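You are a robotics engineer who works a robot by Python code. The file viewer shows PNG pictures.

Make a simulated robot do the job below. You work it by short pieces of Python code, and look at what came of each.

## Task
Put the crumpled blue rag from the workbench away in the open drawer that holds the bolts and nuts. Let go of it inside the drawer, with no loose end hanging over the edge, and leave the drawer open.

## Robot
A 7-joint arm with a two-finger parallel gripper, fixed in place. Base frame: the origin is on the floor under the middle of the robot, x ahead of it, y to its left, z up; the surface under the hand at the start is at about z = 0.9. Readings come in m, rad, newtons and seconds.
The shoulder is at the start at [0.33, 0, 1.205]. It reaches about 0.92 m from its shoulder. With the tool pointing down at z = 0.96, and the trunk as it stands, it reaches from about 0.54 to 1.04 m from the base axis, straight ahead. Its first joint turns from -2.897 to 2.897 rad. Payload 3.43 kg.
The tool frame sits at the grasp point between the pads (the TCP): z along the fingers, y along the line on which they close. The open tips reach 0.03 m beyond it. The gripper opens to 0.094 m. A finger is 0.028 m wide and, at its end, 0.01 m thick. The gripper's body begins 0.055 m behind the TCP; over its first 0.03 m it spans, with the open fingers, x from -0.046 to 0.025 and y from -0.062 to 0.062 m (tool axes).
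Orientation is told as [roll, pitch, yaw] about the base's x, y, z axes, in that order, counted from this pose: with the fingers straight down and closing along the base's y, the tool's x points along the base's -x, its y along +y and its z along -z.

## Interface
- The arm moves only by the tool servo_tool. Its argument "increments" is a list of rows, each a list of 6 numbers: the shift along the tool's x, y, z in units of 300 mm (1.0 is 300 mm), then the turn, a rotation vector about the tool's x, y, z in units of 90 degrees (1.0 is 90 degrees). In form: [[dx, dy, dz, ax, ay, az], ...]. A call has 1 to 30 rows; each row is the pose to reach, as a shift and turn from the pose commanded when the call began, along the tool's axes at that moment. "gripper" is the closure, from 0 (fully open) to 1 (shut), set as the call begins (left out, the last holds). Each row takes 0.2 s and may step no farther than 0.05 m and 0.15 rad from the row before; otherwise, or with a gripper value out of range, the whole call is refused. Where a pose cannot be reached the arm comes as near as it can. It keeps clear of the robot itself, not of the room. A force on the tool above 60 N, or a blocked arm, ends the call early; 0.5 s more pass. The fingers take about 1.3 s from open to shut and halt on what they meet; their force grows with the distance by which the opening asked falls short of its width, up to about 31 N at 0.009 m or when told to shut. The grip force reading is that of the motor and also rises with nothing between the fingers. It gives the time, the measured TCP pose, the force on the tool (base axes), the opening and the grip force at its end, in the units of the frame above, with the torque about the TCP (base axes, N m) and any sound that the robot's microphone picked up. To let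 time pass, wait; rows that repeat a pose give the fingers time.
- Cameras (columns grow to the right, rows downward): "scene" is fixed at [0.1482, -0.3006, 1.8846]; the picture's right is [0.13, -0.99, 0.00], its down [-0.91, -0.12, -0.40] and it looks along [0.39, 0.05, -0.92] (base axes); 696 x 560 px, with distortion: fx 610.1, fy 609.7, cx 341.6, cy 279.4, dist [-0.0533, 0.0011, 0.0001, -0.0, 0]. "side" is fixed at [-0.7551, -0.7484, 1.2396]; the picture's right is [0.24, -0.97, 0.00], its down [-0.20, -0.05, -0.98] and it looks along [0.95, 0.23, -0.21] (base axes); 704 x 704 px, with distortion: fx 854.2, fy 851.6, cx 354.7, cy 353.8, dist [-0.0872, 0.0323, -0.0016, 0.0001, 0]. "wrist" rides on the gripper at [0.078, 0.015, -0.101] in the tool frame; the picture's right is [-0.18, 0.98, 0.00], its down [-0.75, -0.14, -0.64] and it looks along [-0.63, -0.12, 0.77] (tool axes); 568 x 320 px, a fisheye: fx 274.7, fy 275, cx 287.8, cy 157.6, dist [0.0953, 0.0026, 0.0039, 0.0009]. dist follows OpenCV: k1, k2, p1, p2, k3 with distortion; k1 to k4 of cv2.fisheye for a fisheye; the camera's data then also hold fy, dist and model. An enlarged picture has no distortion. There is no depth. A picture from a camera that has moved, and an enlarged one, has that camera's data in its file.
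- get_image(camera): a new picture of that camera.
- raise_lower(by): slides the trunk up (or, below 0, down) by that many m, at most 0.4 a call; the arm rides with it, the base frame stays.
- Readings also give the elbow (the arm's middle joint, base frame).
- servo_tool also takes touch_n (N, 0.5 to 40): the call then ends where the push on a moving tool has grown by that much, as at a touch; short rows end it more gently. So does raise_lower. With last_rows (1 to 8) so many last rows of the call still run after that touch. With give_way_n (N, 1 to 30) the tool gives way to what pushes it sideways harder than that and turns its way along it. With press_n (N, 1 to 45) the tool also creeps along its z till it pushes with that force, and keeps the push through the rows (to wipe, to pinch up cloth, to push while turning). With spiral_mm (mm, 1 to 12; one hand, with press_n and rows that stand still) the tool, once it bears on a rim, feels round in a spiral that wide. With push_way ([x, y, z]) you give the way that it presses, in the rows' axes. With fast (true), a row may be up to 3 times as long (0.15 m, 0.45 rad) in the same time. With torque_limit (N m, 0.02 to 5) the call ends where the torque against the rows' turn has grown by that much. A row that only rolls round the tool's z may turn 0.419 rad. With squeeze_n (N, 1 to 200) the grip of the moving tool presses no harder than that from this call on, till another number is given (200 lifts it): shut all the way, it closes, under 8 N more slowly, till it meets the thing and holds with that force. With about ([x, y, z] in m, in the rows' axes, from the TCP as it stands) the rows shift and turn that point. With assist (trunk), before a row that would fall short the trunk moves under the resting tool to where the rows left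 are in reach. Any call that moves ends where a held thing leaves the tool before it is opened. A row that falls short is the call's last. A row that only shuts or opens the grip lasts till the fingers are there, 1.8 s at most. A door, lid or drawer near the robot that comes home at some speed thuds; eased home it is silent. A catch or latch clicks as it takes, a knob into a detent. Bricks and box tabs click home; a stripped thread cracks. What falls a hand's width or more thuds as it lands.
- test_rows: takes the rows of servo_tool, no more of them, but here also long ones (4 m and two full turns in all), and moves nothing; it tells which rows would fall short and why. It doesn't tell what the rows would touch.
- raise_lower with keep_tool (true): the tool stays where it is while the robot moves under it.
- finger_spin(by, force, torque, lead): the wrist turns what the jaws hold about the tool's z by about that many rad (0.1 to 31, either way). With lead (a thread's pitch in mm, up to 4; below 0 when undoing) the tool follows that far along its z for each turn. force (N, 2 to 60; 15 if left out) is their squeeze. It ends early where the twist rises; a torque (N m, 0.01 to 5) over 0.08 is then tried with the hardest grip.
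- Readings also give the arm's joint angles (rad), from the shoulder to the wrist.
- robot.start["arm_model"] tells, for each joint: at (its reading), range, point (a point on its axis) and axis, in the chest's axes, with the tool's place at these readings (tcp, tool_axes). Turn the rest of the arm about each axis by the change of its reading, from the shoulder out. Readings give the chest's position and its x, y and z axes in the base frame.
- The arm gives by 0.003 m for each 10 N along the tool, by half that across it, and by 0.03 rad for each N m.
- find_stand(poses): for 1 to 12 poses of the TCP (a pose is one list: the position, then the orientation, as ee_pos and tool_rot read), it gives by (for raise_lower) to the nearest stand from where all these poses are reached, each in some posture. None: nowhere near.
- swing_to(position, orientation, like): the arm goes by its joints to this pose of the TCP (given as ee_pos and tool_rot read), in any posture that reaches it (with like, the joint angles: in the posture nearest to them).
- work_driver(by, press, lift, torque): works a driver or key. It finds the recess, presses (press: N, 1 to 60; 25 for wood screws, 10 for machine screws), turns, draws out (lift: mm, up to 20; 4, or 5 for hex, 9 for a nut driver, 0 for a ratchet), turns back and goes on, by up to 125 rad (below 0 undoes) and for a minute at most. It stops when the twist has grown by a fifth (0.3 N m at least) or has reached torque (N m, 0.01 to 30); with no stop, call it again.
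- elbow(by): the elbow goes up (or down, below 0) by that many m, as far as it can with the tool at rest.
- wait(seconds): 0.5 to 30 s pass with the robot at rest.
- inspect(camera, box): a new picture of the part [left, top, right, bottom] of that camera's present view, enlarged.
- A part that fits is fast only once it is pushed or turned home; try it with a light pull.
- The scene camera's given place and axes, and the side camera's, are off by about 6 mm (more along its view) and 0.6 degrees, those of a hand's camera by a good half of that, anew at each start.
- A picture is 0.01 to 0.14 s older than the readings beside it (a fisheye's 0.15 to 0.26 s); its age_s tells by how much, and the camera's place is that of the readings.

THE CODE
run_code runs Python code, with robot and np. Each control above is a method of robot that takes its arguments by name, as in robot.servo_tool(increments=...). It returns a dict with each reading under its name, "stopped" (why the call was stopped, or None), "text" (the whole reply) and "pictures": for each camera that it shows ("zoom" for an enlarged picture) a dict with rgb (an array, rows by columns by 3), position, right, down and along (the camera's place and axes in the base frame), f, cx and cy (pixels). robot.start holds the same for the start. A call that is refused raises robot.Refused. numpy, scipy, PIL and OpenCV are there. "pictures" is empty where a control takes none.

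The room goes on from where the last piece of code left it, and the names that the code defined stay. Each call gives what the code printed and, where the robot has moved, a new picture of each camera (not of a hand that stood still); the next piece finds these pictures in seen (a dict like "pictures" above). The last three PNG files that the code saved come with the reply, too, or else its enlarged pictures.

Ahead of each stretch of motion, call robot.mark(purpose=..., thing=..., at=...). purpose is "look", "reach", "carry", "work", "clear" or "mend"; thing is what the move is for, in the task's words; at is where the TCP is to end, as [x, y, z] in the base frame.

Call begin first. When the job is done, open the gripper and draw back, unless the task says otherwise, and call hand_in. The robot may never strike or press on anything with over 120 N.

Request:
begin()

```text
The code runs in /workdir/runs/start0.
time: 0.0
ee_pos: [0.6523, -0.0566, 1.2126]
tool_rot: [0.0, 0.001, -0.002]
ft_force: [-0.2, -0.7, 1.1]
moment: [-0.01, -0.02, 0.01]
width: 0.0943
gripper_force: 0.0
joint angles: [1.138, 1.698, -1.035, 2.002, -1.204, 1.99, -2.162]
elbow: [0.516, -0.3192, 1.2718]
trunk travel left (down, up): [-0.4, 0.21]
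chest position: [0.3305, -0.0006, 1.2053]
chest axes: [[1.0, -0.0002, -0.0002], [0.0002, 1.0, 0.0], [0.0002, 0.0, 1.0]]
at 0 s; pictures: scene, wrist, side
```

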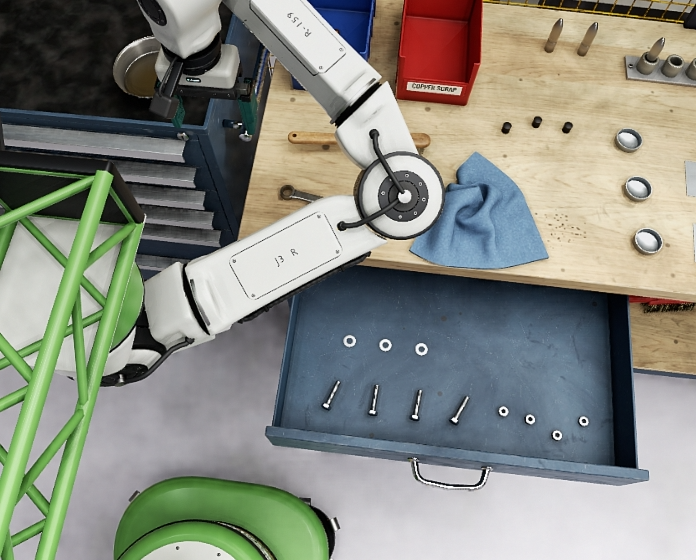

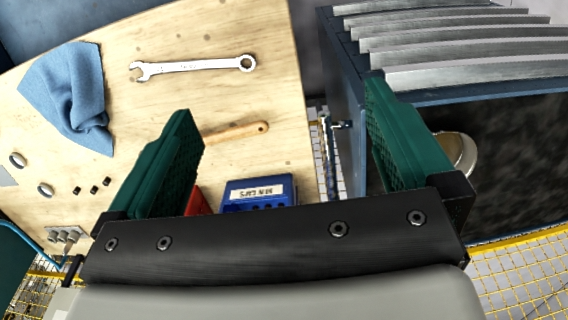

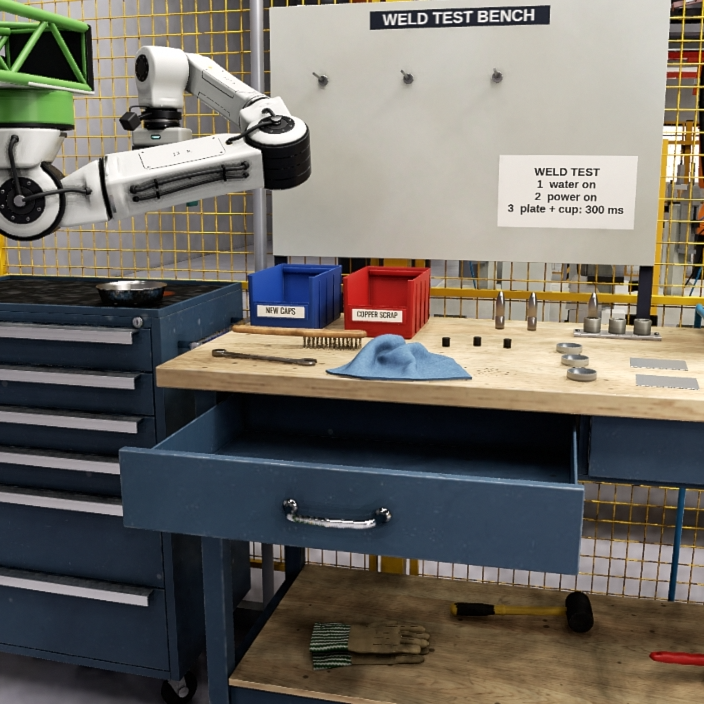

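```python
import json
print({k:(v if k not in('pictures',) else None) for k,v in robot.start.items()})
for c,p in robot.start['pictures'].items():
    print(c,{k:v for k,v in p.items() if k!='rgb'})
z1=robot.inspect(camera='scene',box=[390,130,570,290])
z2=robot.inspect(camera='side',box=[300,300,500,420])
z3=robot.inspect(camera='wrist',box=[0,20,150,180])
for z in (z1,z2,z3):
    print({k:v for k,v in z['pictures']['zoom'].items() if k!='rgb'}, z['pictures']['zoom']['rgb'].shape)
```

```text
{'stopped': None, 'text': 'time: 0.0\nee_pos: [0.6523, -0.0566, 1.2126]\ntool_rot: [0.0, 0.001, -0.002]\nft_force: [-0.2, -0.7, 1.1]\nmoment: [-0.01, -0.02, 0.01]\nwidth: 0.0943\ngripper_force: 0.0\njoint angles: [1.138, 1.698, -1.035, 2.002, -1.204, 1.99, -2.162]\nelbow: [0.516, -0.3192, 1.2718]\ntrunk travel left (down, up): [-0.4, 0.21]\nchest position: [0.3305, -0.0006, 1.2053]\nchest axes: [[1.0, -0.0002, -0.0002], [0.0002, 1.0, 0.0], [0.0002, 0.0, 1.0]]', 'time': 0.0, 'ee_pos': [0.6523, -0.0566, 1.2126], 'tool_rot': [0.0, 0.001, -0.002], 'ft_force': [-0.2, -0.7, 1.1], 'moment': [-0.01, -0.02, 0.01], 'width': 0.0943, 'gripper_force': 0.0, 'joint angles': [1.138, 1.698, -1.035, 2.002, -1.204, 1.99, -2.162], 'elbow': [0.516, -0.3192, 1.2718], 'trunk travel left (down, up)': [-0.4, 0.21], 'chest position': [0.3305, -0.0006, 1.2053], 'chest axes': [[1.0, -0.0002, -0.0002], [0.0002, 1.0, 0.0], [0.0002, 0.0, 1.0]], 'pictures': None, 'arm_model': {'at': [1.13813, 1.69838, -1.03411, 2.00242, -1.20375, 1.99037, -2.16264], 'range': [[-2.86234, 2.86234], [-1.15192, 2.16421], [-2.56563, 2.56563], [0.03491, 2.56563], [-2.86234, 2.86234], [-2.00713, 2.00713], [-3.00197, 3.00197]], 'point': [[-0.0002, 0.0001, 0.1003], [-0.0002, 0.0001, 0.0003], [0.0461, -0.1002, 0.0144], [0.1823, -0.3183, 0.0665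], [0.262, -0.2626, 0.1217], [0.3224, -0.057, 0.2129], [0.3225, -0.057, 0.1429]], 'axis': [[0.0002, 0.0, -1.0], [-0.9078, -0.4194, -0.0001], [0.4159, -0.9004, 0.1273], [-0.5101, -0.1151, 0.8524], [0.5098, 0.7577, 0.4074], [-0.8296, 0.5583, -0.0001], [0.0001, -0.0001, -1.0]], 'slides': [False, False, False, False, False, False, False], 'tcp': [0.3225, -0.057, 0.0079], 'tool_axes': [[-1.0, 0.0004, -0.0001], [0.0004, 1.0, -0.0001], [0.0001, -0.0001, -1.0]]}}
scene {'position': array([ 0.1482, -0.3006,  1.8846]), 'right': array([ 0.1292, -0.9916,  0.    ]), 'down': array([-0.9106, -0.1187, -0.3958]), 'along': array([ 0.3925,  0.0512, -0.9183]), 'f': 610.1, 'cx': 341.6, 'cy': 279.4, 'fy': 609.7, 'dist': array([-0.0533,  0.0011,  0.0001, -0.    ,  0.    ]), 'model': 'radial', 'age_s': 0.12}
wrist {'position': array([ 0.575 , -0.0423,  1.3147]), 'right': array([1.853e-01, 9.827e-01, 6.000e-04]), 'down': array([ 0.7538, -0.1425,  0.6414]), 'along': array([ 0.6305, -0.1184, -0.7672]), 'f': 274.7, 'cx': 287.8, 'cy': 157.6, 'fy': 275.0, 'dist': array([0.0953, 0.0026, 0.0039, 0.0009]), 'model': 'fisheye', 'age_s': 0.204}
side {'position': array([-0.7551, -0.7484,  1.2396]), 'right': array([ 0.2389, -0.971 ,  0.    ]), 'down': array([-0.2034, -0.05  , -0.9778]), 'along': array([ 0.9495,  0.2336, -0.2095]), 'f': 854.2, 'cx': 354.7, 'cy': 353.8, 'fy': 851.6, 'dist': array([-0.0872,  0.0323, -0.0016,  0.0001,  0.    ]), 'model': 'radial', 'age_s': 0.142}
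{'position': array([ 0.1482, -0.3006,  1.8846]), 'right': array([ 0.1292, -0.9916,  0.    ]), 'down': array([-0.9106, -0.1187, -0.3958]), 'along': array([ 0.3925,  0.0512, -0.9183]), 'f': 2118.7, 'cx': -137.1, 'cy': 524.8, 'age_s': 0.12} (562, 696, 3)
{'position': array([-0.7551, -0.7484,  1.2396]), 'right': array([ 0.2389, -0.971 ,  0.    ]), 'down': array([-0.2034, -0.05  , -0.9778]), 'along': array([ 0.9495,  0.2336, -0.2095]), 'f': 2998.9, 'cx': 192.2, 'cy': 329.7, 'age_s': 0.142} (704, 704, 3)
{'position': array([ 0.575 , -0.0423,  1.3147]), 'right': array([1.853e-01, 9.827e-01, 6.000e-04]), 'down': array([ 0.7538, -0.1425,  0.6414]), 'along': array([ 0.6305, -0.1184, -0.7672]), 'f': 560.5, 'cx': 867.6, 'cy': 460.0, 'age_s': 0.204} (568, 568, 3)
at 0 s; pictures: 002_zoom.png, 003_zoom.png, 004_zoom.png
```

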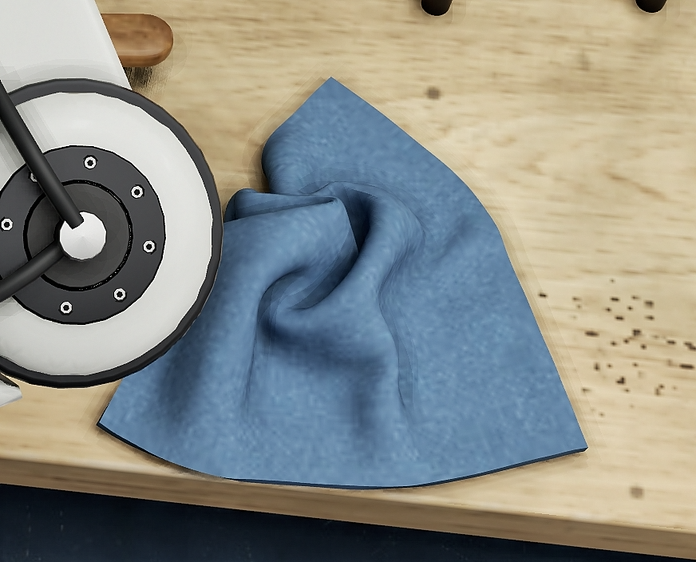

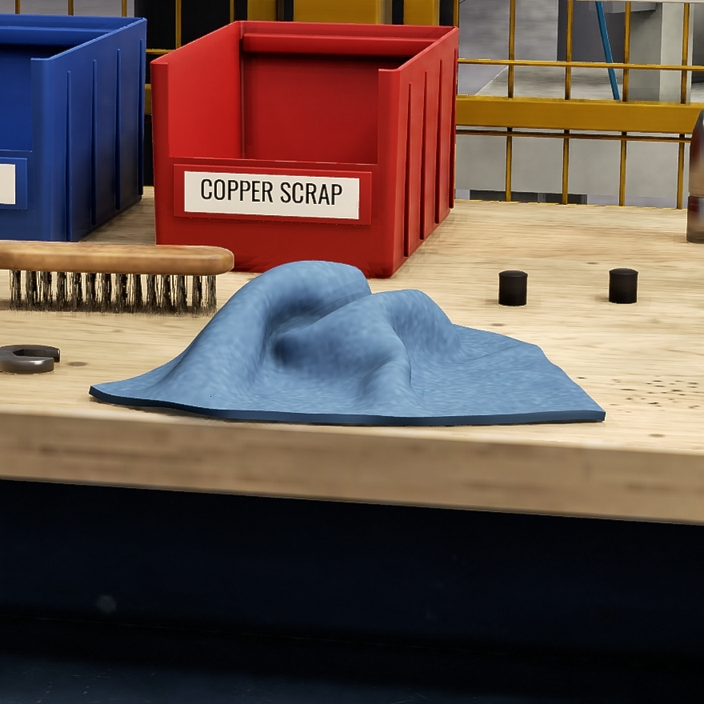

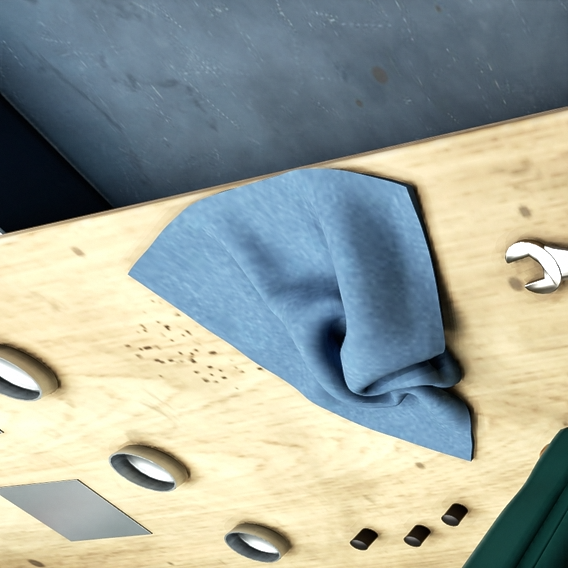

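```python
import cv2
from PIL import Image
def ray(p,uv):
    u,v=uv
    fy=p.get('fy',p['f'])
    if 'dist' in p and p.get('model')=='radial':
        K=np.array([[p['f'],0,p['cx']],[0,fy,p['cy']],[0,0,1.]])
        x,y=cv2.undistortPoints(np.array([[[u,v]]],float),K,np.array(p['dist'],float))[0,0]
    elif p.get('model')=='fisheye':
        K=np.array([[p['f'],0,p['cx']],[0,fy,p['cy']],[0,0,1.]])
        x,y=cv2.fisheye.undistortPoints(np.array([[[u,v]]],float),K,np.array(p['dist'],float))[0,0]
    else:
        x,y=(u-p['cx'])/p['f'],(v-p['cy'])/fy
    d=np.array(p['along'])+x*np.array(p['right'])+y*np.array(p['down'])
    return np.array(p['position'],float),d/np.linalg.norm(d)
def tri(*obs):
    A=np.zeros((3,3));b=np.zeros(3);rs=[ray(p,uv) for p,uv in obs]
    for o,d in rs:
        M=np.eye(3)-np.outer(d,d);A+=M;b+=M@o
    X=np.linalg.solve(A,b)
    return X.round(4),[round(float(np.linalg.norm(np.cross(X-o,d))),4) for o,d in rs]
def onz(p,uv,z):
    o,d=ray(p,uv);return (o+d*(z-o[2])/d[2]).round(4)
def proj(p,X):
    X=np.array(X,float)-p['position']
    c=np.array([X@p['right'],X@p['down'],X@p['along']])
    fy=p.get('fy',p['f'])
    K=np.array([[p['f'],0,p['cx']],[0,fy,p['cy']],[0,0,1.]])
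    if p.get('model')=='radial':
        return cv2.projectPoints(c[None],np.zeros(3),np.zeros(3),K,np.array(p['dist'],float))[0][0,0]
    if p.get('model')=='fisheye':
        return cv2.fisheye.projectPoints(c[None,None],np.zeros(3),np.zeros(3),K,np.array(p['dist'],float))[0][0,0]
    return np.array([c[0]/c[2]*p['f']+p['cx'],c[1]/c[2]*fy+p['cy']])
S,D,W=[z['pictures']['zoom'] for z in (z1,z2,z3)]
sc,sd,wr=[robot.start['pictures'][k] for k in('scene','side','wrist')]
print('B',tri((S,(587,448)),(D,(605,411)),(W,(128,273))))
print('C',tri((S,(98,423)),(D,(90,387)),(W,(406,186))))
print('A',tri((S,(332,77)),(W,(472,460))))
print('ridge end',tri((S,(340,200)),(D,(362,272)),(W,(352,392))))
print('front L top',tri((sc,(266,428)),(sd,(120,449))))
print('front R top',tri((sc,(649,472)),(sd,(584,486))))
print('bench corner',tri((sd,(157,367)),(sc,(237,242))))
z4=robot.inspect(camera='scene',box=[250,230,670,510])
z5=robot.inspect(camera='side',box=[100,330,360,590])
z6=robot.inspect(camera='side',box=[400,340,660,600])
```

```text
B (array([ 0.641 , -0.6069,  0.9083]), [0.013, 0.0058, 0.0104])
C (array([ 0.6238, -0.3593,  0.9106]), [0.0112, 0.0066, 0.0086])
A (array([ 0.8421, -0.4638,  0.9232]), [0.0103, 0.0103])
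ridge end (array([ 0.7433, -0.4705,  0.9512]), [0.0136, 0.007, 0.0106])
front L top (array([ 0.3018, -0.1459,  0.8476]), [0.0069, 0.0069])
front R top (array([ 0.3121, -0.7908,  0.8466]), [0.0023, 0.0023])
bench corner (array([ 0.6197, -0.044 ,  0.893 ]), [0.0031, 0.0031])
at 0 s; pictures: 005_zoom.png, 006_zoom.png, 007_zoom.png
```

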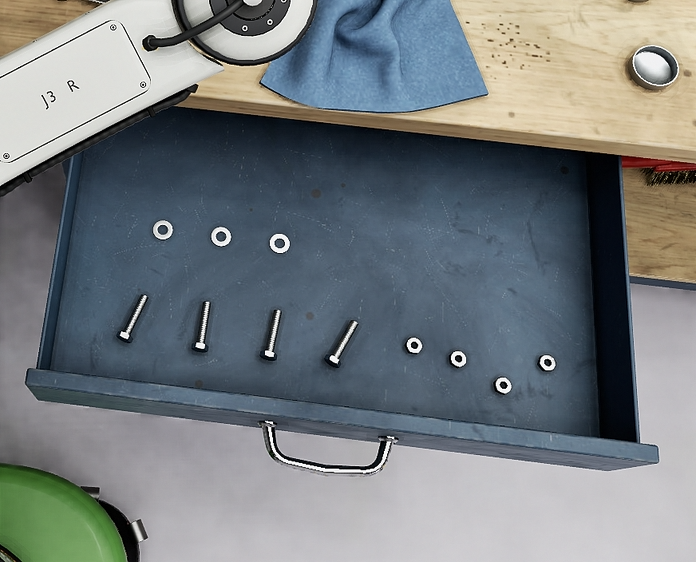

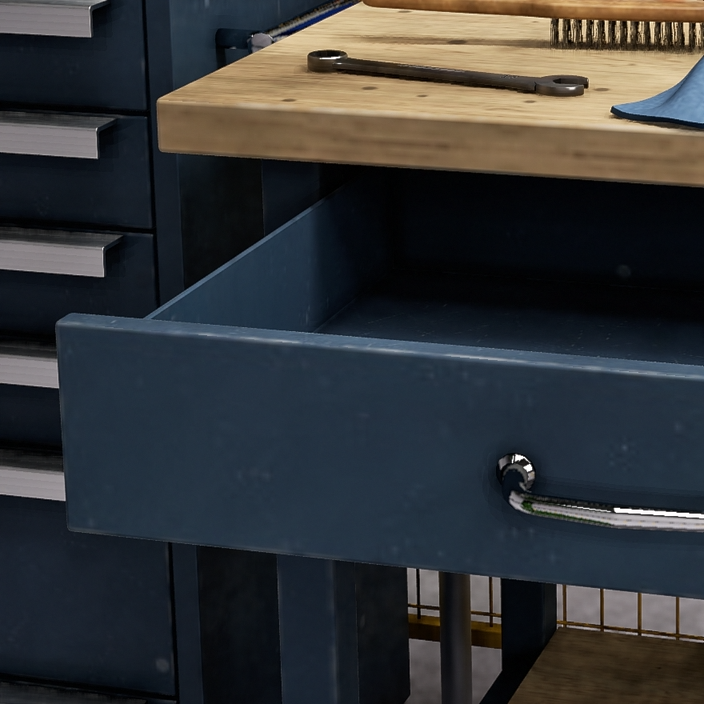

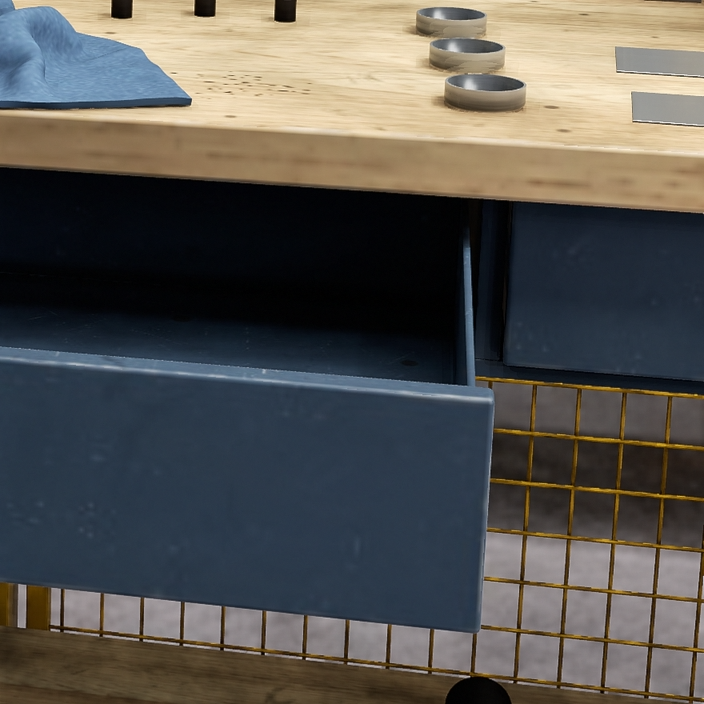

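```python
S4,D5,D6=[z['pictures']['zoom'] for z in (z4,z5,z6)]
def onx(p,uv,x):
    o,d=ray(p,uv);return (o+d*(x-o[0])/d[0]).round(4)
print('front TL',tri((S4,(26,384)),(D5,(56,323))))
print('front TR',tri((S4,(659,463)),(D6,(493,394))))
print('front BL',onx(D5,(68,531),0.30),'BR',onx(D6,(479,632),0.305))
print('stain on drawer floor',tri((S4,(564,170)),(D6,(408,362))))
print('stain',tri((S4,(315,194)),(W,(380,74))))
for z in (0.73,0.745):
  print(z)
  for n,uv in dict(w1=(162,230),w2=(221,237),w3=(280,243),b1=(143,297),b4=(354,322),b4h=(333,362),n1=(414,345),n2=(458,359),n3=(503,385),n4=(547,363),floorR=(590,300),floorR2=(598,435)).items():
    print(n,onz(S4,uv,z))
for uv in [(230,112),(620,153)]:
    print('bench lower edge',onz(S4,uv,0.865))
for uv in [(230,97),(620,139)]:
    print('bench edge',onz(S4,uv,0.9))
for uv in [(42,368),(76,160),(637,440),(620,160)]:
    print('wall top',onz(S4,uv,0.835))
for n,s,w in [('A',(332,77),(472,460)),('B',(587,448),(128,273)),('C',(98,423),(406,186))]:
    print(n,onz(S,s,0.905),onz(W,w,0.905))
print('sidefrom', onz(D,(605,411),0.905),onz(D,(90,387),0.905))
print('cups',tri((sc,(648,240)),(sd,(581,370))),tri((sc,(506,125)),(sd,(446,338))))
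print('caps',tri((sc,(506,125)),(W,(455,512))),tri((sd,(446,338)),(W,(455,512))))
```

```text
front TL (array([ 0.2902, -0.1489,  0.8499]), [0.0054, 0.0054])
front TR (array([ 0.298 , -0.7897,  0.85  ]), [0.0014, 0.0014])
front BL [ 0.3    -0.1365  0.7253] BR [ 0.305  -0.7888  0.7237]
stain on drawer floor (array([ 0.6507, -0.7507,  0.7364]), [0.0024, 0.0024])
stain (array([ 0.5586, -0.4393,  0.7746]), [0.0078, 0.0078])
0.73
w1 [ 0.512 -0.268  0.73 ]
w2 [ 0.5124 -0.3401  0.73  ]
w3 [ 0.5141 -0.4116  0.73  ]
b1 [ 0.4269 -0.256   0.73  ]
b4 [ 0.4294 -0.5051  0.73  ]
b4h [ 0.3798 -0.4833  0.73  ]
n1 [ 0.4115 -0.5755  0.73  ]
n2 [ 0.4019 -0.6262  0.73  ]
n3 [ 0.3789 -0.6775  0.73  ]
n4 [ 0.4106 -0.728   0.73  ]
floorR [ 0.4916 -0.7805  0.73  ]
floorR2 [ 0.3372 -0.7825  0.73  ]
0.745
w1 [ 0.5072 -0.2684  0.745 ]
w2 [ 0.5077 -0.3396  0.745 ]
w3 [ 0.5094 -0.4102  0.745 ]
b1 [ 0.4233 -0.2566  0.745 ]
b4 [ 0.4258 -0.5024  0.745 ]
b4h [ 0.3768 -0.4809  0.745 ]
n1 [ 0.4081 -0.5719  0.745 ]
n2 [ 0.3986 -0.622   0.745 ]
n3 [ 0.3759 -0.6726  0.745 ]
n4 [ 0.4071 -0.7225  0.745 ]
floorR [ 0.4872 -0.7743  0.745 ]
floorR2 [ 0.3347 -0.7762  0.745 ]
bench lower edge [ 0.6174 -0.3307  0.865 ]
bench lower edge [ 0.6236 -0.7649  0.865 ]
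bench edge [ 0.6193 -0.3279  0.9   ]
bench edge [ 0.6238 -0.7499  0.9   ]
wall top [ 0.3132 -0.1652  0.835 ]
wall top [ 0.5488 -0.1634  0.835 ]
wall top [ 0.3202 -0.7777  0.835 ]
wall top [ 0.6289 -0.7781  0.835 ]
A [ 0.8683 -0.4687  0.905 ] [ 0.8417 -0.4757  0.905 ]
B [ 0.6572 -0.6077  0.905 ] [ 0.6311 -0.6129  0.905 ]
C [ 0.639  -0.3585  0.905 ] [ 0.6165 -0.3674  0.905 ]
sidefrom [ 0.6299 -0.6086  0.905 ] [ 0.6196 -0.3587  0.905 ]
cups (array([ 0.7149, -0.7876,  0.9077]), [0.0012, 0.0012]) (array([ 0.935 , -0.5237,  0.9095]), [0.0009, 0.0009])
caps (array([ 0.8998, -0.5175,  0.9305]), [0.0146, 0.0146]) (array([ 0.8946, -0.5272,  0.9155]), [0.0019, 0.0019])
at 0 s; pictures: none, as the robot has not moved
```

```python
from scipy.spatial.transform import Rotation as Rot, Slerp
R0=np.diag([-1.,1,-1])
def Rm(rpy): return Rot.from_euler('xyz',rpy).as_matrix()@R0
for n,uv,x in [('left top',(310,262),0.73),('right top',(410,291),0.745),('right front',(300,335),0.70)]:
    print(n,onx(D,uv,x))
for n,uv,z in [('left crest',(290,225),0.955),('left low',(220,290),0.94),('right crest',(345,285),0.94),('right far',(390,215),0.94),('right nose',(285,320),0.935)]:
    print(n,onz(S,uv,z))
def rows_for(path,p0,Rc):
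    out=[]
    for p,R in path:
        d=Rc.T@(np.array(p)-p0)/0.3
        a=Rot.from_matrix(Rc.T@R).as_rotvec()/(np.pi/2)
        out.append([*map(float,d),*map(float,a)])
    return out
p0=np.array(robot.start['ee_pos']);Rc=Rm(robot.start['tool_rot'])
path=[([0.71,-0.46,1.05],Rm([0,0,-0.45])),([0.71,-0.46,0.94],Rm([0,0,-0.45])),([0.68,-0.48,1.13],Rm([0,0,-0.3])),([0.5,-0.6,1.1],Rm([0,0,0])),([0.53,-0.6,0.79],Rm([0,0,0]))]
print(robot.test_rows(increments=rows_for(path,p0,Rc))['text'])
print(robot.find_stand(poses=[[0.71,-0.46,0.94,0,0,-0.45],[0.53,-0.6,0.79,0,0,0]])['text'])
```

```text
left top [ 0.73   -0.4454  0.9507]
right top [ 0.745  -0.4951  0.935 ]
right front [ 0.7    -0.4467  0.9187]
left crest [ 0.7383 -0.4428  0.955 ]
left low [ 0.7047 -0.4116  0.94  ]
right crest [ 0.7159 -0.4747  0.94  ]
right far [ 0.7606 -0.4962  0.94  ]
right nose [ 0.6945 -0.4461  0.935 ]
would fall short: row 1, 2, 3, 4, 5 (row 1: joint 7 at its end (1 is at the shoulder); short by 0.028 m and 0.035 rad; another posture of the arm reaches the last pose; with assist the robot looks for a place from which the rows are in reach)
by: -0.1
at 0 s; pictures: scene, wrist, side
```

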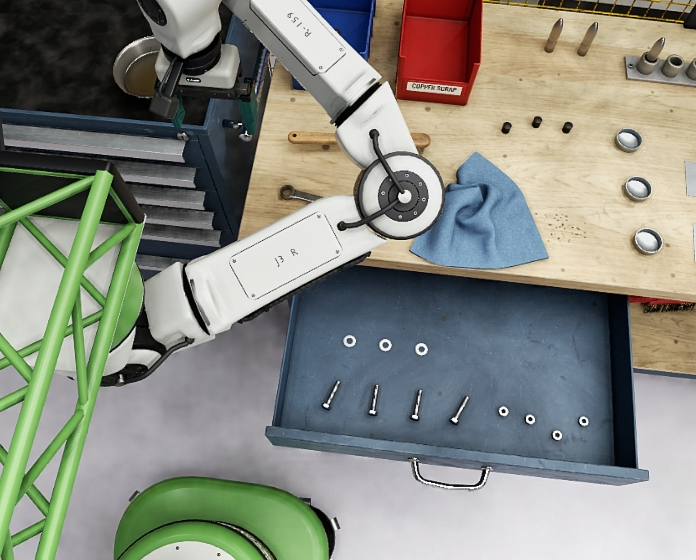

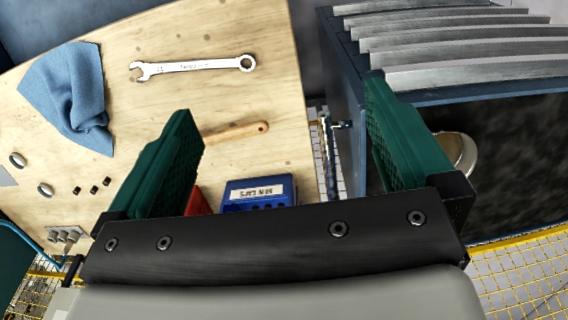

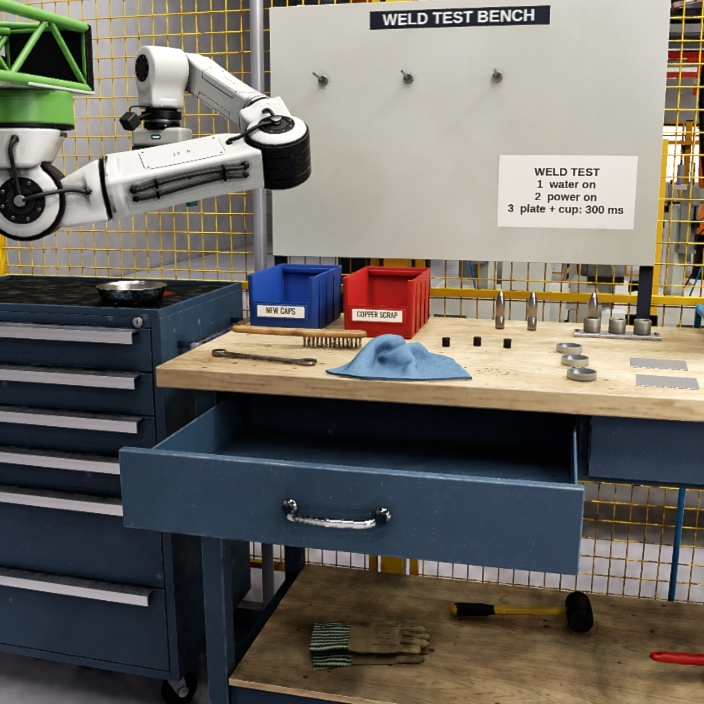

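```python
am=robot.start['arm_model']
def fk(q,chest=np.array([0.3305,-0.0006,1.2053])):
    R=np.eye(3);t=np.zeros(3);pts=[]
    for i in range(7):
        a=np.array(am['axis'][i]);pt=np.array(am['point'][i])
        pts.append(R@pt+t+chest)
        Ri=Rot.from_rotvec(a/np.linalg.norm(a)*(q[i]-am['at'][i])).as_matrix()
        t=t+R@(pt-Ri@pt);R=R@Ri
    return R@np.array(am['tcp'])+t+chest,R@np.array(am['tool_axes']).T,pts
for yaw in (-0.9,-0.7,-0.45,-0.2,0,0.3):
    path=[([0.71,-0.46,1.05],Rm([0,0,yaw])),([0.71,-0.46,0.94],Rm([0,0,yaw])),([0.68,-0.48,1.13],Rm([0,0,yaw])),([0.5,-0.6,1.1],Rm([0,0,yaw])),([0.53,-0.6,0.79],Rm([0,0,yaw]))]
    r=robot.test_rows(increments=rows_for(path,p0,Rc))
    print(yaw,r['text'])
print({k:v for k,v in r.items() if k!='pictures'})
from scipy.optimize import least_squares
lo,hi=np.array(am['range']).T
def ik(p,R,q0,dz=0,w=0.02):
    ch=np.array([0.3305,-0.0006,1.2053+dz])
    def f(q):
        P,Rr,_=fk(q,ch)
        return np.r_[(P-p)*10,Rot.from_matrix(Rr@R.T).as_rotvec()*3,w*(q-q0)]
    s=least_squares(f,np.clip(q0,lo+1e-3,hi-1e-3),bounds=(lo,hi))
    P,Rr,pts=fk(s.x,ch)
    return s.x,np.linalg.norm(P-p),pts[3]
q0=np.array(robot.start['joint angles'])
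for dz in (0,-0.1):
  q=q0
  for p,yaw in [([0.68,-0.26,1.15],-0.2),([0.71,-0.46,1.05],-0.45),([0.71,-0.46,0.94],-0.45),([0.68,-0.48,1.13],-0.45),([0.5,-0.6,1.1],-0.2),([0.53,-0.6,0.79],0)]:
    q,e,el=ik(np.array(p),Rm([0,0,yaw]),q,dz);print(dz,p,q.round(2),round(e,4),el.round(3))
```

```text
-0.9 would fall short: row 4, 5 (row 4: joint 7 at its end (1 is at the shoulder); short by 0.049 m and 0.0 rad; another posture of the arm reaches the last pose; with assist the robot looks for a place from which the rows are in reach)
-0.7 would fall short: row 4, 5 (row 4: joint 7 at its end (1 is at the shoulder); short by 0.142 m and 0.017 rad; another posture of the arm reaches the last pose; with assist the robot looks for a place from which the rows are in reach)
-0.45 would fall short: row 1, 2, 3, 4, 5 (row 1: joint 7 at its end (1 is at the shoulder); short by 0.028 m and 0.035 rad; another posture of the arm reaches the last pose; with assist the robot looks for a place from which the rows are in reach)
-0.2 would fall short: row 1, 2, 3, 4, 5 (row 1: joint 7 at its end (1 is at the shoulder); short by 0.12 m and 0.052 rad; another posture of the arm reaches the last pose; with assist the robot looks for a place from which the rows are in reach)
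0 would fall short: row 1, 2, 3, 4, 5 (row 1: joint 7 at its end (1 is at the shoulder); short by 0.168 m and 0.017 rad; another posture of the arm reaches the last pose; with assist the robot looks for a place from which the rows are in reach)
0.3 would fall short: row 1, 2, 3, 4, 5 (row 1: joint 6, 7 at its end (1 is at the shoulder); short by 0.219 m and 0.157 rad; another posture of the arm reaches the last pose; with assist the robot looks for a place from which the rows are in reach)
{'stopped': None, 'text': 'would fall short: row 1, 2, 3, 4, 5 (row 1: joint 6, 7 at its end (1 is at the shoulder); short by 0.219 m and 0.157 rad; another posture of the arm reaches the last pose; with assist the robot looks for a place from which the rows are in reach)', 'would fall short': 'row 1, 2, 3, 4, 5 (row 1: joint 6, 7 at its end (1 is at the shoulder); short by 0.219 m and 0.157 rad; another posture of the arm reaches the last pose; with assist the robot looks for a place from which the rows are in reach)'}
0 [0.68, -0.26, 1.15] [ 1.48  1.58 -1.16  1.74 -1.49  1.97 -2.67] 0.0 [ 0.396 -0.367  1.224]
0 [0.71, -0.46, 1.05] [ 1.51  1.62 -1.49  1.18 -1.57  1.65 -3.  ] 0.0073 [ 0.39  -0.368  1.225]
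0 [0.71, -0.46, 0.94] [ 1.51  1.54 -1.7   1.17 -1.57  1.44 -3.  ] 0.0067 [ 0.391 -0.368  1.188]
0 [0.68, -0.48, 1.13] [ 1.57  1.68 -1.35  1.19 -1.57  1.79 -3.  ] 0.0178 [ 0.368 -0.368  1.254]
0 [0.5, -0.6, 1.1] [ 1.97  1.81 -1.61  1.55 -1.57  1.46 -3.  ] 0.0959 [ 0.224 -0.347  1.294]
0 [0.53, -0.6, 0.79] [ 1.58  1.76 -2.57  1.41 -1.69  0.53 -3.  ] 0.0724 [ 0.346 -0.371  1.243]
-0.1 [0.68, -0.26, 1.15] [ 1.47  1.8  -1.12  1.58 -1.31  2.01 -2.72] 0.0 [ 0.399 -0.353  1.207]
-0.1 [0.71, -0.46, 1.05] [ 1.48  1.7  -1.33  1.12 -1.57  1.83 -3.  ] 0.0124 [ 0.399 -0.362  1.163]
-0.1 [0.71, -0.46, 0.94] [ 1.51  1.61 -1.51  1.18 -1.57  1.63 -3.  ] 0.007 [ 0.389 -0.368  1.122]
-0.1 [0.68, -0.48, 1.13] [ 1.52  1.78 -1.2   1.09 -1.57  1.96 -3.  ] 0.028 [ 0.383 -0.359  1.194]
-0.1 [0.5, -0.6, 1.1] [ 1.94  1.75 -1.27  1.47 -1.57  1.8  -3.  ] 0.1148 [ 0.231 -0.352  1.182]
-0.1 [0.53, -0.6, 0.79] [ 1.59  1.96 -2.57  1.56 -1.59  0.53 -3.  ] 0.0767 [ 0.343 -0.356  1.219]
at 0 s; pictures: scene, wrist, side
```

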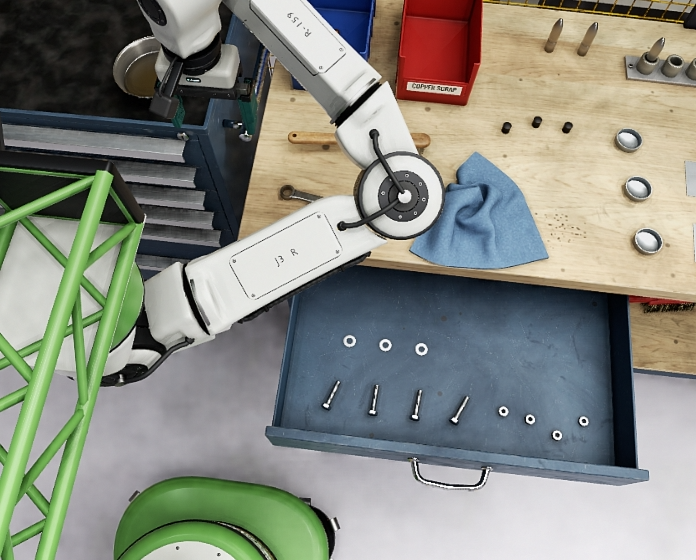

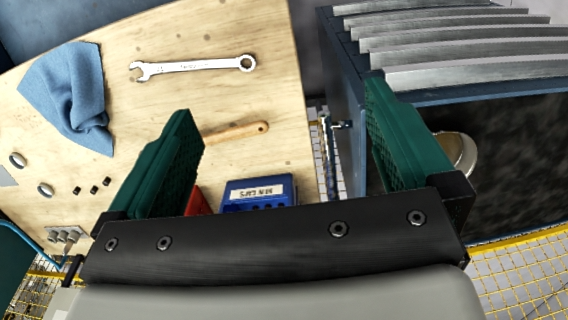

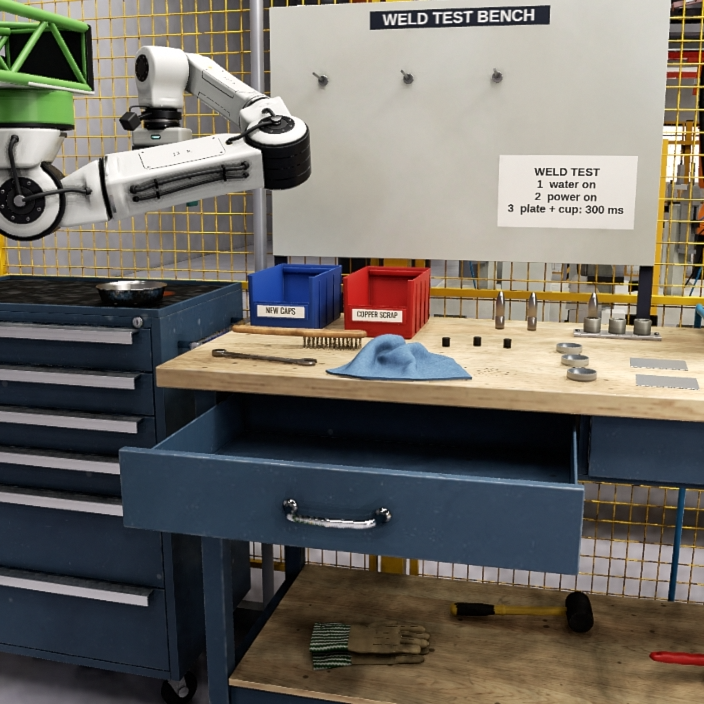

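```python
for y2 in (-1.2,-1.57):
    P=[([0.715,-0.455,1.04],-0.78),([0.715,-0.455,0.94],-0.78),([0.70,-0.47,1.13],-0.85),([0.49,-0.6,1.12],y2),([0.49,-0.6,0.92],y2),([0.525,-0.6,0.79],y2)]
    r=robot.test_rows(increments=rows_for([(p,Rm([0,0,y])) for p,y in P],p0,Rc))
    print(y2,r['text'])
    q=q0
    for p,yaw in P:
        q,e,el=ik(np.array(p),Rm([0,0,yaw]),q,0);print(p,q.round(2),round(e,4),el.round(3))
```

```text
-1.2 every row is in reach
[0.715, -0.455, 1.04] [ 1.48  1.54 -1.39  1.14 -1.68  1.72 -2.72] 0.0 [ 0.4   -0.367  1.2  ]
[0.715, -0.455, 0.94] [ 1.49  1.4  -1.47  1.13 -1.77  1.59 -2.73] 0.0 [ 0.398 -0.362  1.147]
[0.7, -0.47, 1.13] [ 1.48  1.67 -1.32  1.05 -1.61  1.83 -2.71] 0.0 [ 0.399 -0.364  1.251]
[0.49, -0.6, 1.12] [ 1.83  1.66 -1.33  0.93 -1.65  1.82 -2.84] 0.0 [ 0.27  -0.366  1.247]
[0.49, -0.6, 0.92] [ 1.86  1.38 -1.46  0.97 -1.79  1.55 -2.84] 0.0 [ 0.262 -0.361  1.139]
[0.525, -0.6, 0.79] [ 1.69  1.21 -1.49  0.69 -1.86  1.35 -2.92] 0.0 [ 0.324 -0.351  1.079]
-1.57 every row is in reach
[0.715, -0.455, 1.04] [ 1.48  1.54 -1.39  1.14 -1.68  1.72 -2.72] 0.0 [ 0.4   -0.367  1.2  ]
[0.715, -0.455, 0.94] [ 1.49  1.4  -1.47  1.13 -1.77  1.59 -2.73] 0.0 [ 0.398 -0.362  1.147]
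[0.7, -0.47, 1.13] [ 1.48  1.67 -1.32  1.05 -1.61  1.83 -2.71] 0.0 [ 0.399 -0.364  1.251]
[0.49, -0.6, 1.12] [ 1.83  1.66 -1.32  0.93 -1.65  1.82 -2.47] 0.0 [ 0.27  -0.366  1.246]
[0.49, -0.6, 0.92] [ 1.86  1.38 -1.45  0.97 -1.8   1.56 -2.47] 0.0 [ 0.262 -0.361  1.138]
[0.525, -0.6, 0.79] [ 1.69  1.21 -1.49  0.69 -1.87  1.35 -2.55] 0.0 [ 0.324 -0.351  1.078]
at 0 s; pictures: scene, wrist, side
```

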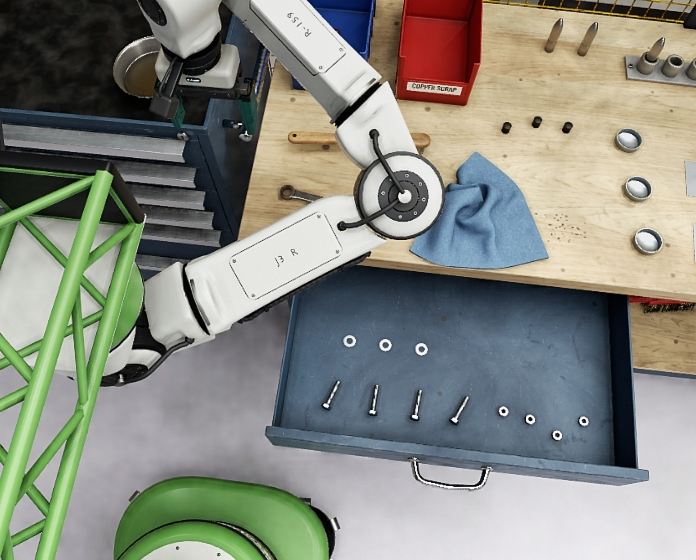

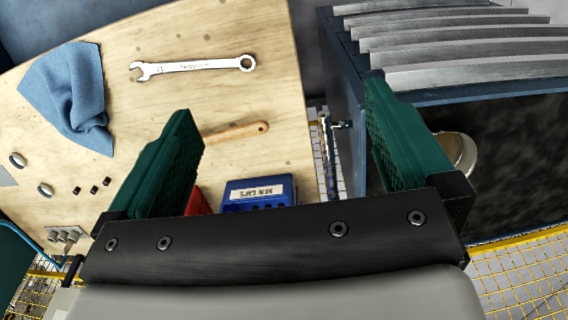

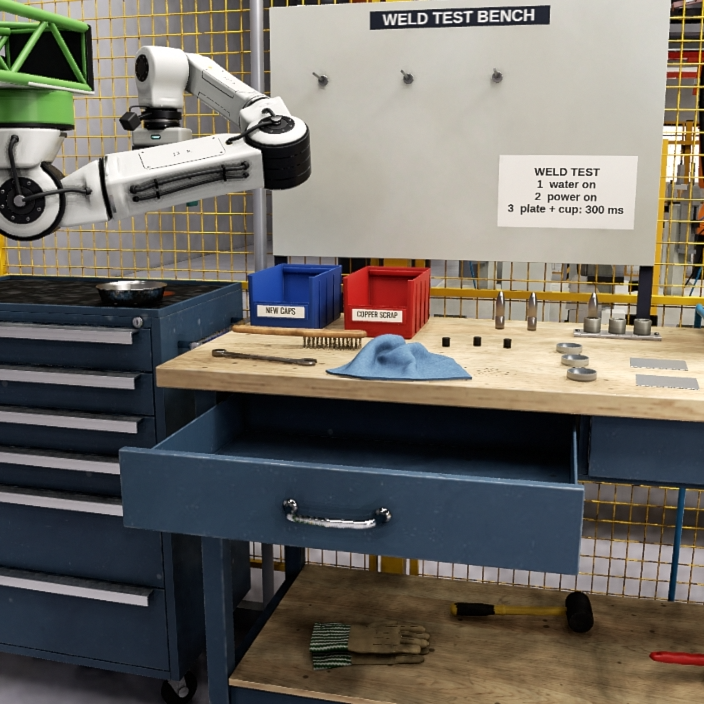

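```python
from scipy.interpolate import CubicSpline, PchipInterpolator
cmd={'p':np.array(robot.start['ee_pos']),'R':Rm(robot.start['tool_rot'])}
def plan(way,step=0.036,rstep=0.11,ease=True):
    ps=[cmd['p']]+[np.array(w[0],float) for w in way];Rs=[cmd['R']]+[w[1] for w in way]
    seg=[max(np.linalg.norm(ps[i+1]-ps[i])/step,Rot.from_matrix(Rs[i].T@Rs[i+1]).magnitude()/rstep,1e-3) for i in range(len(way))]
    s=np.r_[0,np.cumsum(seg)]
    f=PchipInterpolator(s,np.array(ps));sl=Slerp(s,Rot.from_matrix(np.array(Rs)))
    n=int(np.ceil(s[-1]))+(2 if ease else 0)
    v=np.ones(n)
    if ease and n>=4: v[0]=v[-1]=0.35;v[1]=v[-2]=0.75
    t=np.minimum(np.cumsum(v)/v.sum()*s[-1],s[-1])
    return [(f(x),sl(x).as_matrix()) for x in t]
def go(path,**kw):
    r=robot.servo_tool(increments=rows_for(path,cmd['p'],cmd['R']),**kw)
    if r['stopped'] is None:
        cmd['p'],cmd['R']=np.array(path[-1][0]),path[-1][1]
    else:
        cmd['p'],cmd['R']=np.array(r['ee_pos']),Rm(r['tool_rot'])
    print(r['text']);return r
Rg=Rm([0,0,-0.78])
path=plan([([0.70,-0.36,1.12],Rm([0,0,-0.62])),([0.715,-0.455,1.03],Rg)])
print(len(path),robot.test_rows(increments=rows_for(path,cmd['p'],cmd['R']))['text'])
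robot.mark(purpose='reach',thing='blue rag',at=[0.715,-0.455,1.03])
r=go(path,gripper=0)
```

```text
15 every row is in reach
time: 3.6
ee_pos: [0.7175, -0.4543, 1.0286]
tool_rot: [0.004, 0.001, -0.777]
ft_force: [-0.8, 0.4, 0.1]
moment: [0.0, 0.02, 0.02]
width: 0.0943
gripper_force: 0.0
joint angles: [1.484, 1.623, -1.569, 1.126, -1.52, 1.595, -2.723]
elbow: [0.3994, -0.3632, 1.2254]
joints allow a turn about the tool's z of: [5.76, -0.175]
trunk travel left (down, up): [-0.4, 0.21]
chest position: [0.3305, -0.0007, 1.2058]
chest axes: [[1.0, 0.0, -0.0002], [0.0, 1.0, 0.0001], [0.0002, -0.0001, 1.0]]
at 4 s; pictures: scene, wrist, side
```

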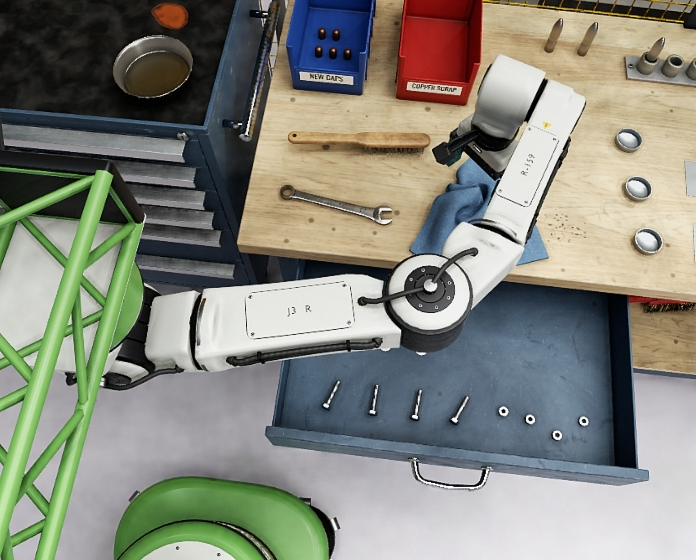

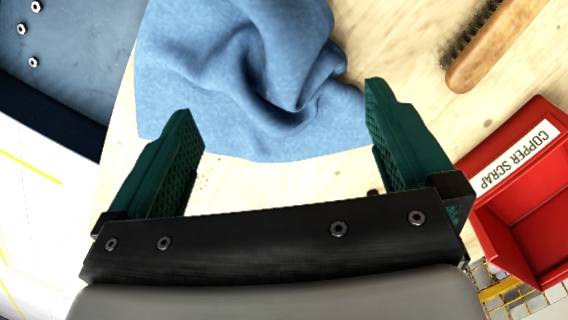

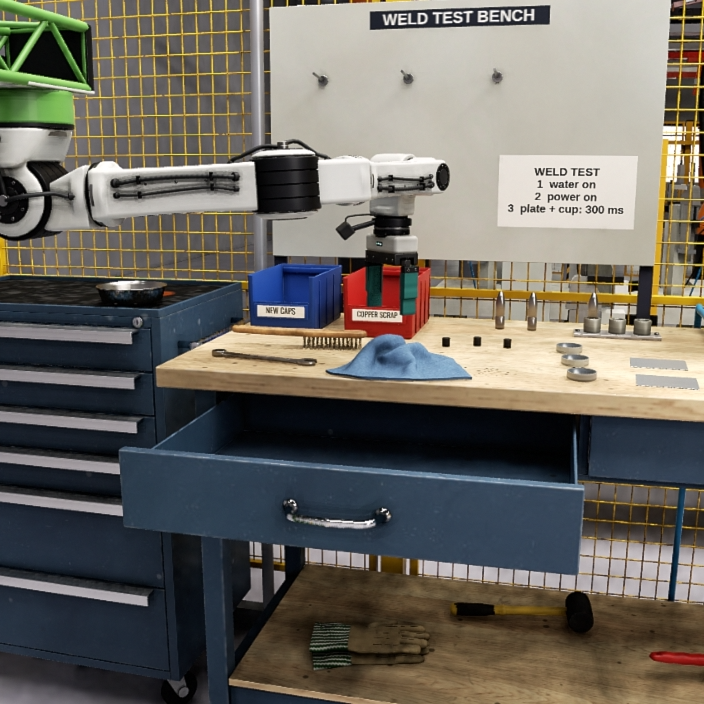

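```python
w1=seen['wrist']
z7=robot.inspect(camera='wrist',box=[170,0,400,170]);W2=z7['pictures']['zoom']
z8=robot.inspect(camera='side',box=[310,240,480,410]);D2=z8['pictures']['zoom']
def draw(p,pts,name):
    im=np.ascontiguousarray(p['rgb']).copy()
    for X,c in pts:
        u=proj(p,X);cv2.circle(im,(int(round(u[0])),int(round(u[1]))),3,c,-1)
    Image.fromarray(im).save(name)
def tips(p,R,wd=0.094):
    return [np.array(p)+R@np.array([sx*0.014,sy*wd/2,0.03]) for sx in(-1,1) for sy in(-1,1)]
pts=[(X,(255,0,0)) for X in tips(r['ee_pos'],Rm(r['tool_rot']))]+[(X,(255,255,0)) for X in tips([0.715,-0.455,0.938],Rg)]+[(np.array([0.715,-0.455,z]),(0,255,0)) for z in (0.9,0.92,0.94)]
draw(W2,pts,'a.png');draw(D2,pts,'b.png');draw(S,pts[4:],'c.png')
```

```text
at 4 s; pictures: a.png, b.png, c.png
```

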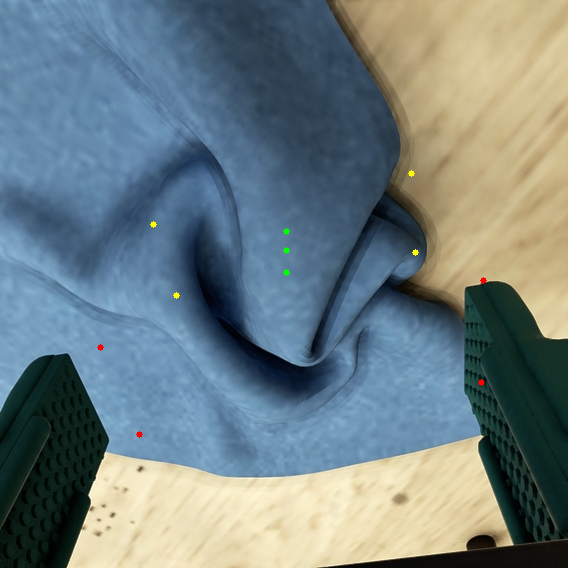

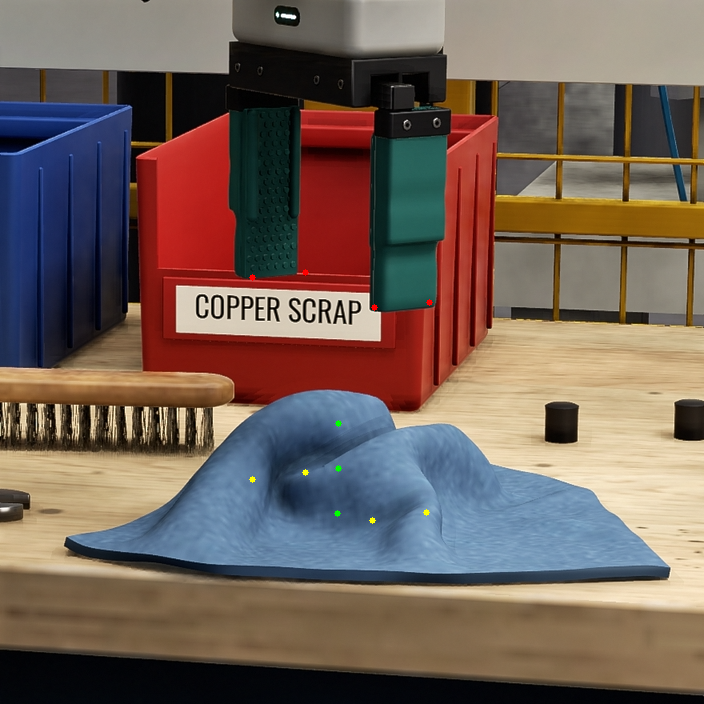

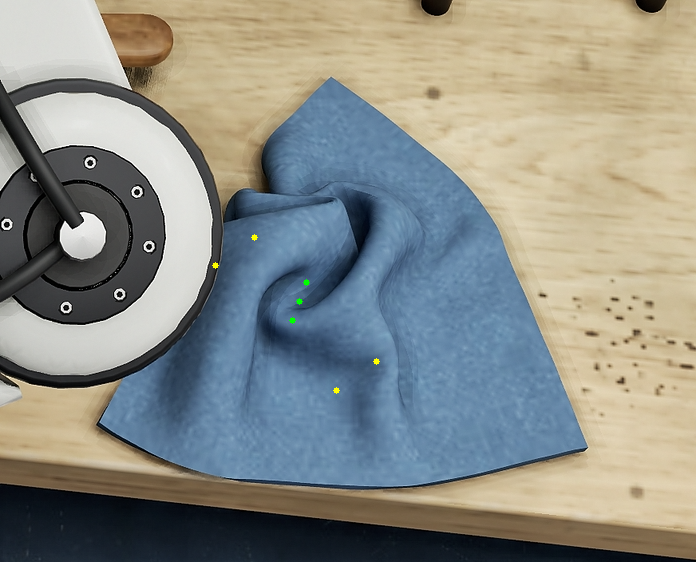

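```python
print('ridge end',tri((W,(352,392)),(W2,(312,362))),tri((D2,(390,410)),(W2,(312,362))),tri((S,(340,200)),(W2,(312,362))))
print('knot',tri((W,(420,465)),(W2,(400,498))),tri((S,(433,93)),(W2,(400,498))))
print('B',tri((W,(128,273)),(w1,(139,137))),tri((D,(605,411)),(w1,(139,137))))
for n,uv,z in [('rr1',(170,260),0.93),('rr2',(215,345),0.937),('rr3',(290,400),0.93),('lr1',(300,200),0.95),('lr2',(295,300),0.952)]:
    print(n,onz(W2,uv,z))
G=np.array([0.722,-0.474,0.938])
pts=[(X,(255,255,0)) for X in tips(G,Rg)]+[(np.array([G[0],G[1],z]),(0,255,0)) for z in (0.9,0.92,0.94)]
draw(W2,pts,'a.png');draw(S,pts,'c.png')
```

```text
ridge end (array([ 0.7343, -0.4706,  0.9549]), [0.0023, 0.0023]) (array([ 0.7406, -0.4746,  0.9427]), [0.0016, 0.0016]) (array([ 0.7258, -0.4567,  0.9952]), [0.0048, 0.0048])
knot (array([ 0.8417, -0.5339,  0.9014]), [0.0011, 0.0011]) (array([ 0.8295, -0.5162,  0.9364]), [0.01, 0.01])
B (array([ 0.6313, -0.6158,  0.9031]), [0.0002, 0.0002]) (array([ 0.6314, -0.6101,  0.9062]), [0.0021, 0.0021])
rr1 [ 0.6823 -0.4776  0.93  ]
rr2 [ 0.71   -0.4933  0.937 ]
rr3 [ 0.7489 -0.5012  0.93  ]
lr1 [ 0.704  -0.4316  0.95  ]
lr2 [ 0.72   -0.4569  0.952 ]
at 4 s; pictures: a.png, c.png
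```

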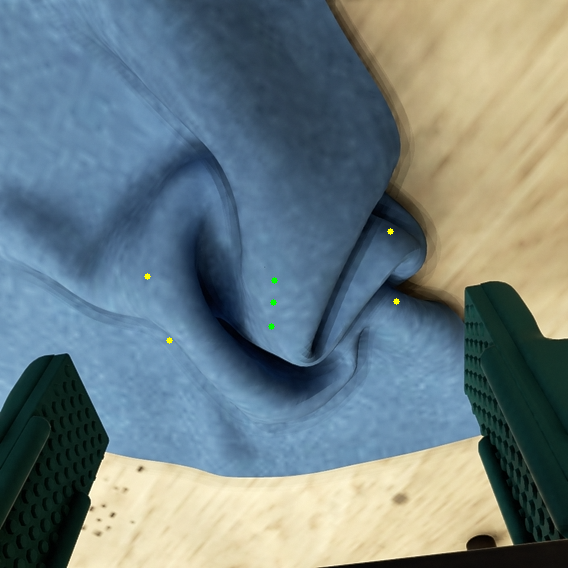

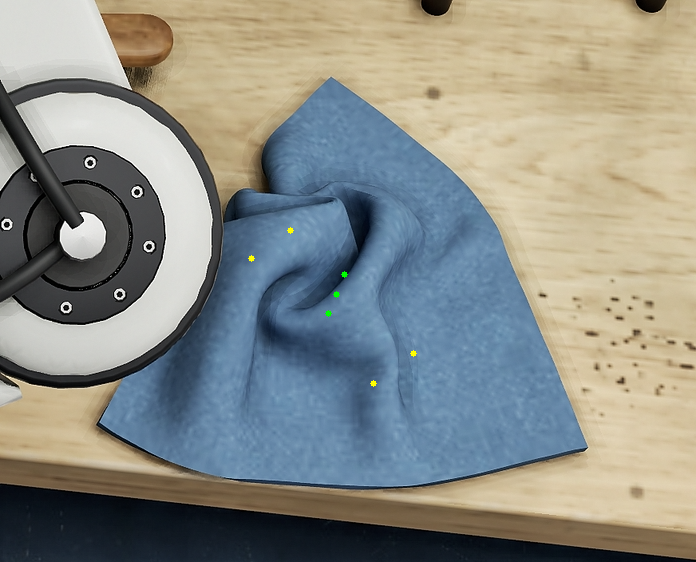

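```python
G=np.array([0.718,-0.478,0.943])
robot.mark(purpose='reach',thing='blue rag',at=G.tolist())
path=plan([([0.718,-0.477,0.99],Rg),(G,Rg)],step=0.02)
r=go(path)
if r['stopped'] is None:
    r=go([(G,Rg)],gripper=1.0)
```

```text
time: 5.5
ee_pos: [0.7199, -0.478, 0.9439]
tool_rot: [0.004, 0.001, -0.777]
ft_force: [-0.3, -0.8, 1.2]
moment: [0.05, -0.02, 0.0]
width: 0.0943
gripper_force: 0.0
joint angles: [1.45, 1.506, -1.635, 1.004, -1.585, 1.484, -2.81]
elbow: [0.4107, -0.3612, 1.1803]
joints allow a turn about the tool's z of: [5.76, -0.175]
trunk travel left (down, up): [-0.4, 0.21]
chest position: [0.3304, -0.0006, 1.2058]
chest axes: [[1.0, 0.0, -0.0001], [0.0, 1.0, 0.0001], [0.0001, -0.0001, 1.0]]
time: 8.4
ee_pos: [0.7202, -0.478, 0.9435]
tool_rot: [0.004, 0.001, -0.783]
ft_force: [-0.7, 0.6, 0.6]
mean force: [0.21, 0.39, 1.04]
moment: [0.02, -0.02, -0.07]
width: 0.0176
gripper_force: 31.2
joint angles: [1.45, 1.506, -1.637, 1.005, -1.587, 1.48, -2.801]
elbow: [0.4107, -0.3612, 1.1803]
joints allow a turn about the tool's z of: [5.76, -0.175]
trunk travel left (down, up): [-0.4, 0.21]
chest position: [0.3305, -0.0006, 1.2058]
chest axes: [[1.0, 0.0, -0.0001], [0.0, 1.0, 0.0001], [0.0001, -0.0001, 1.0]]
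at 8 s; pictures: scene, wrist, side
```

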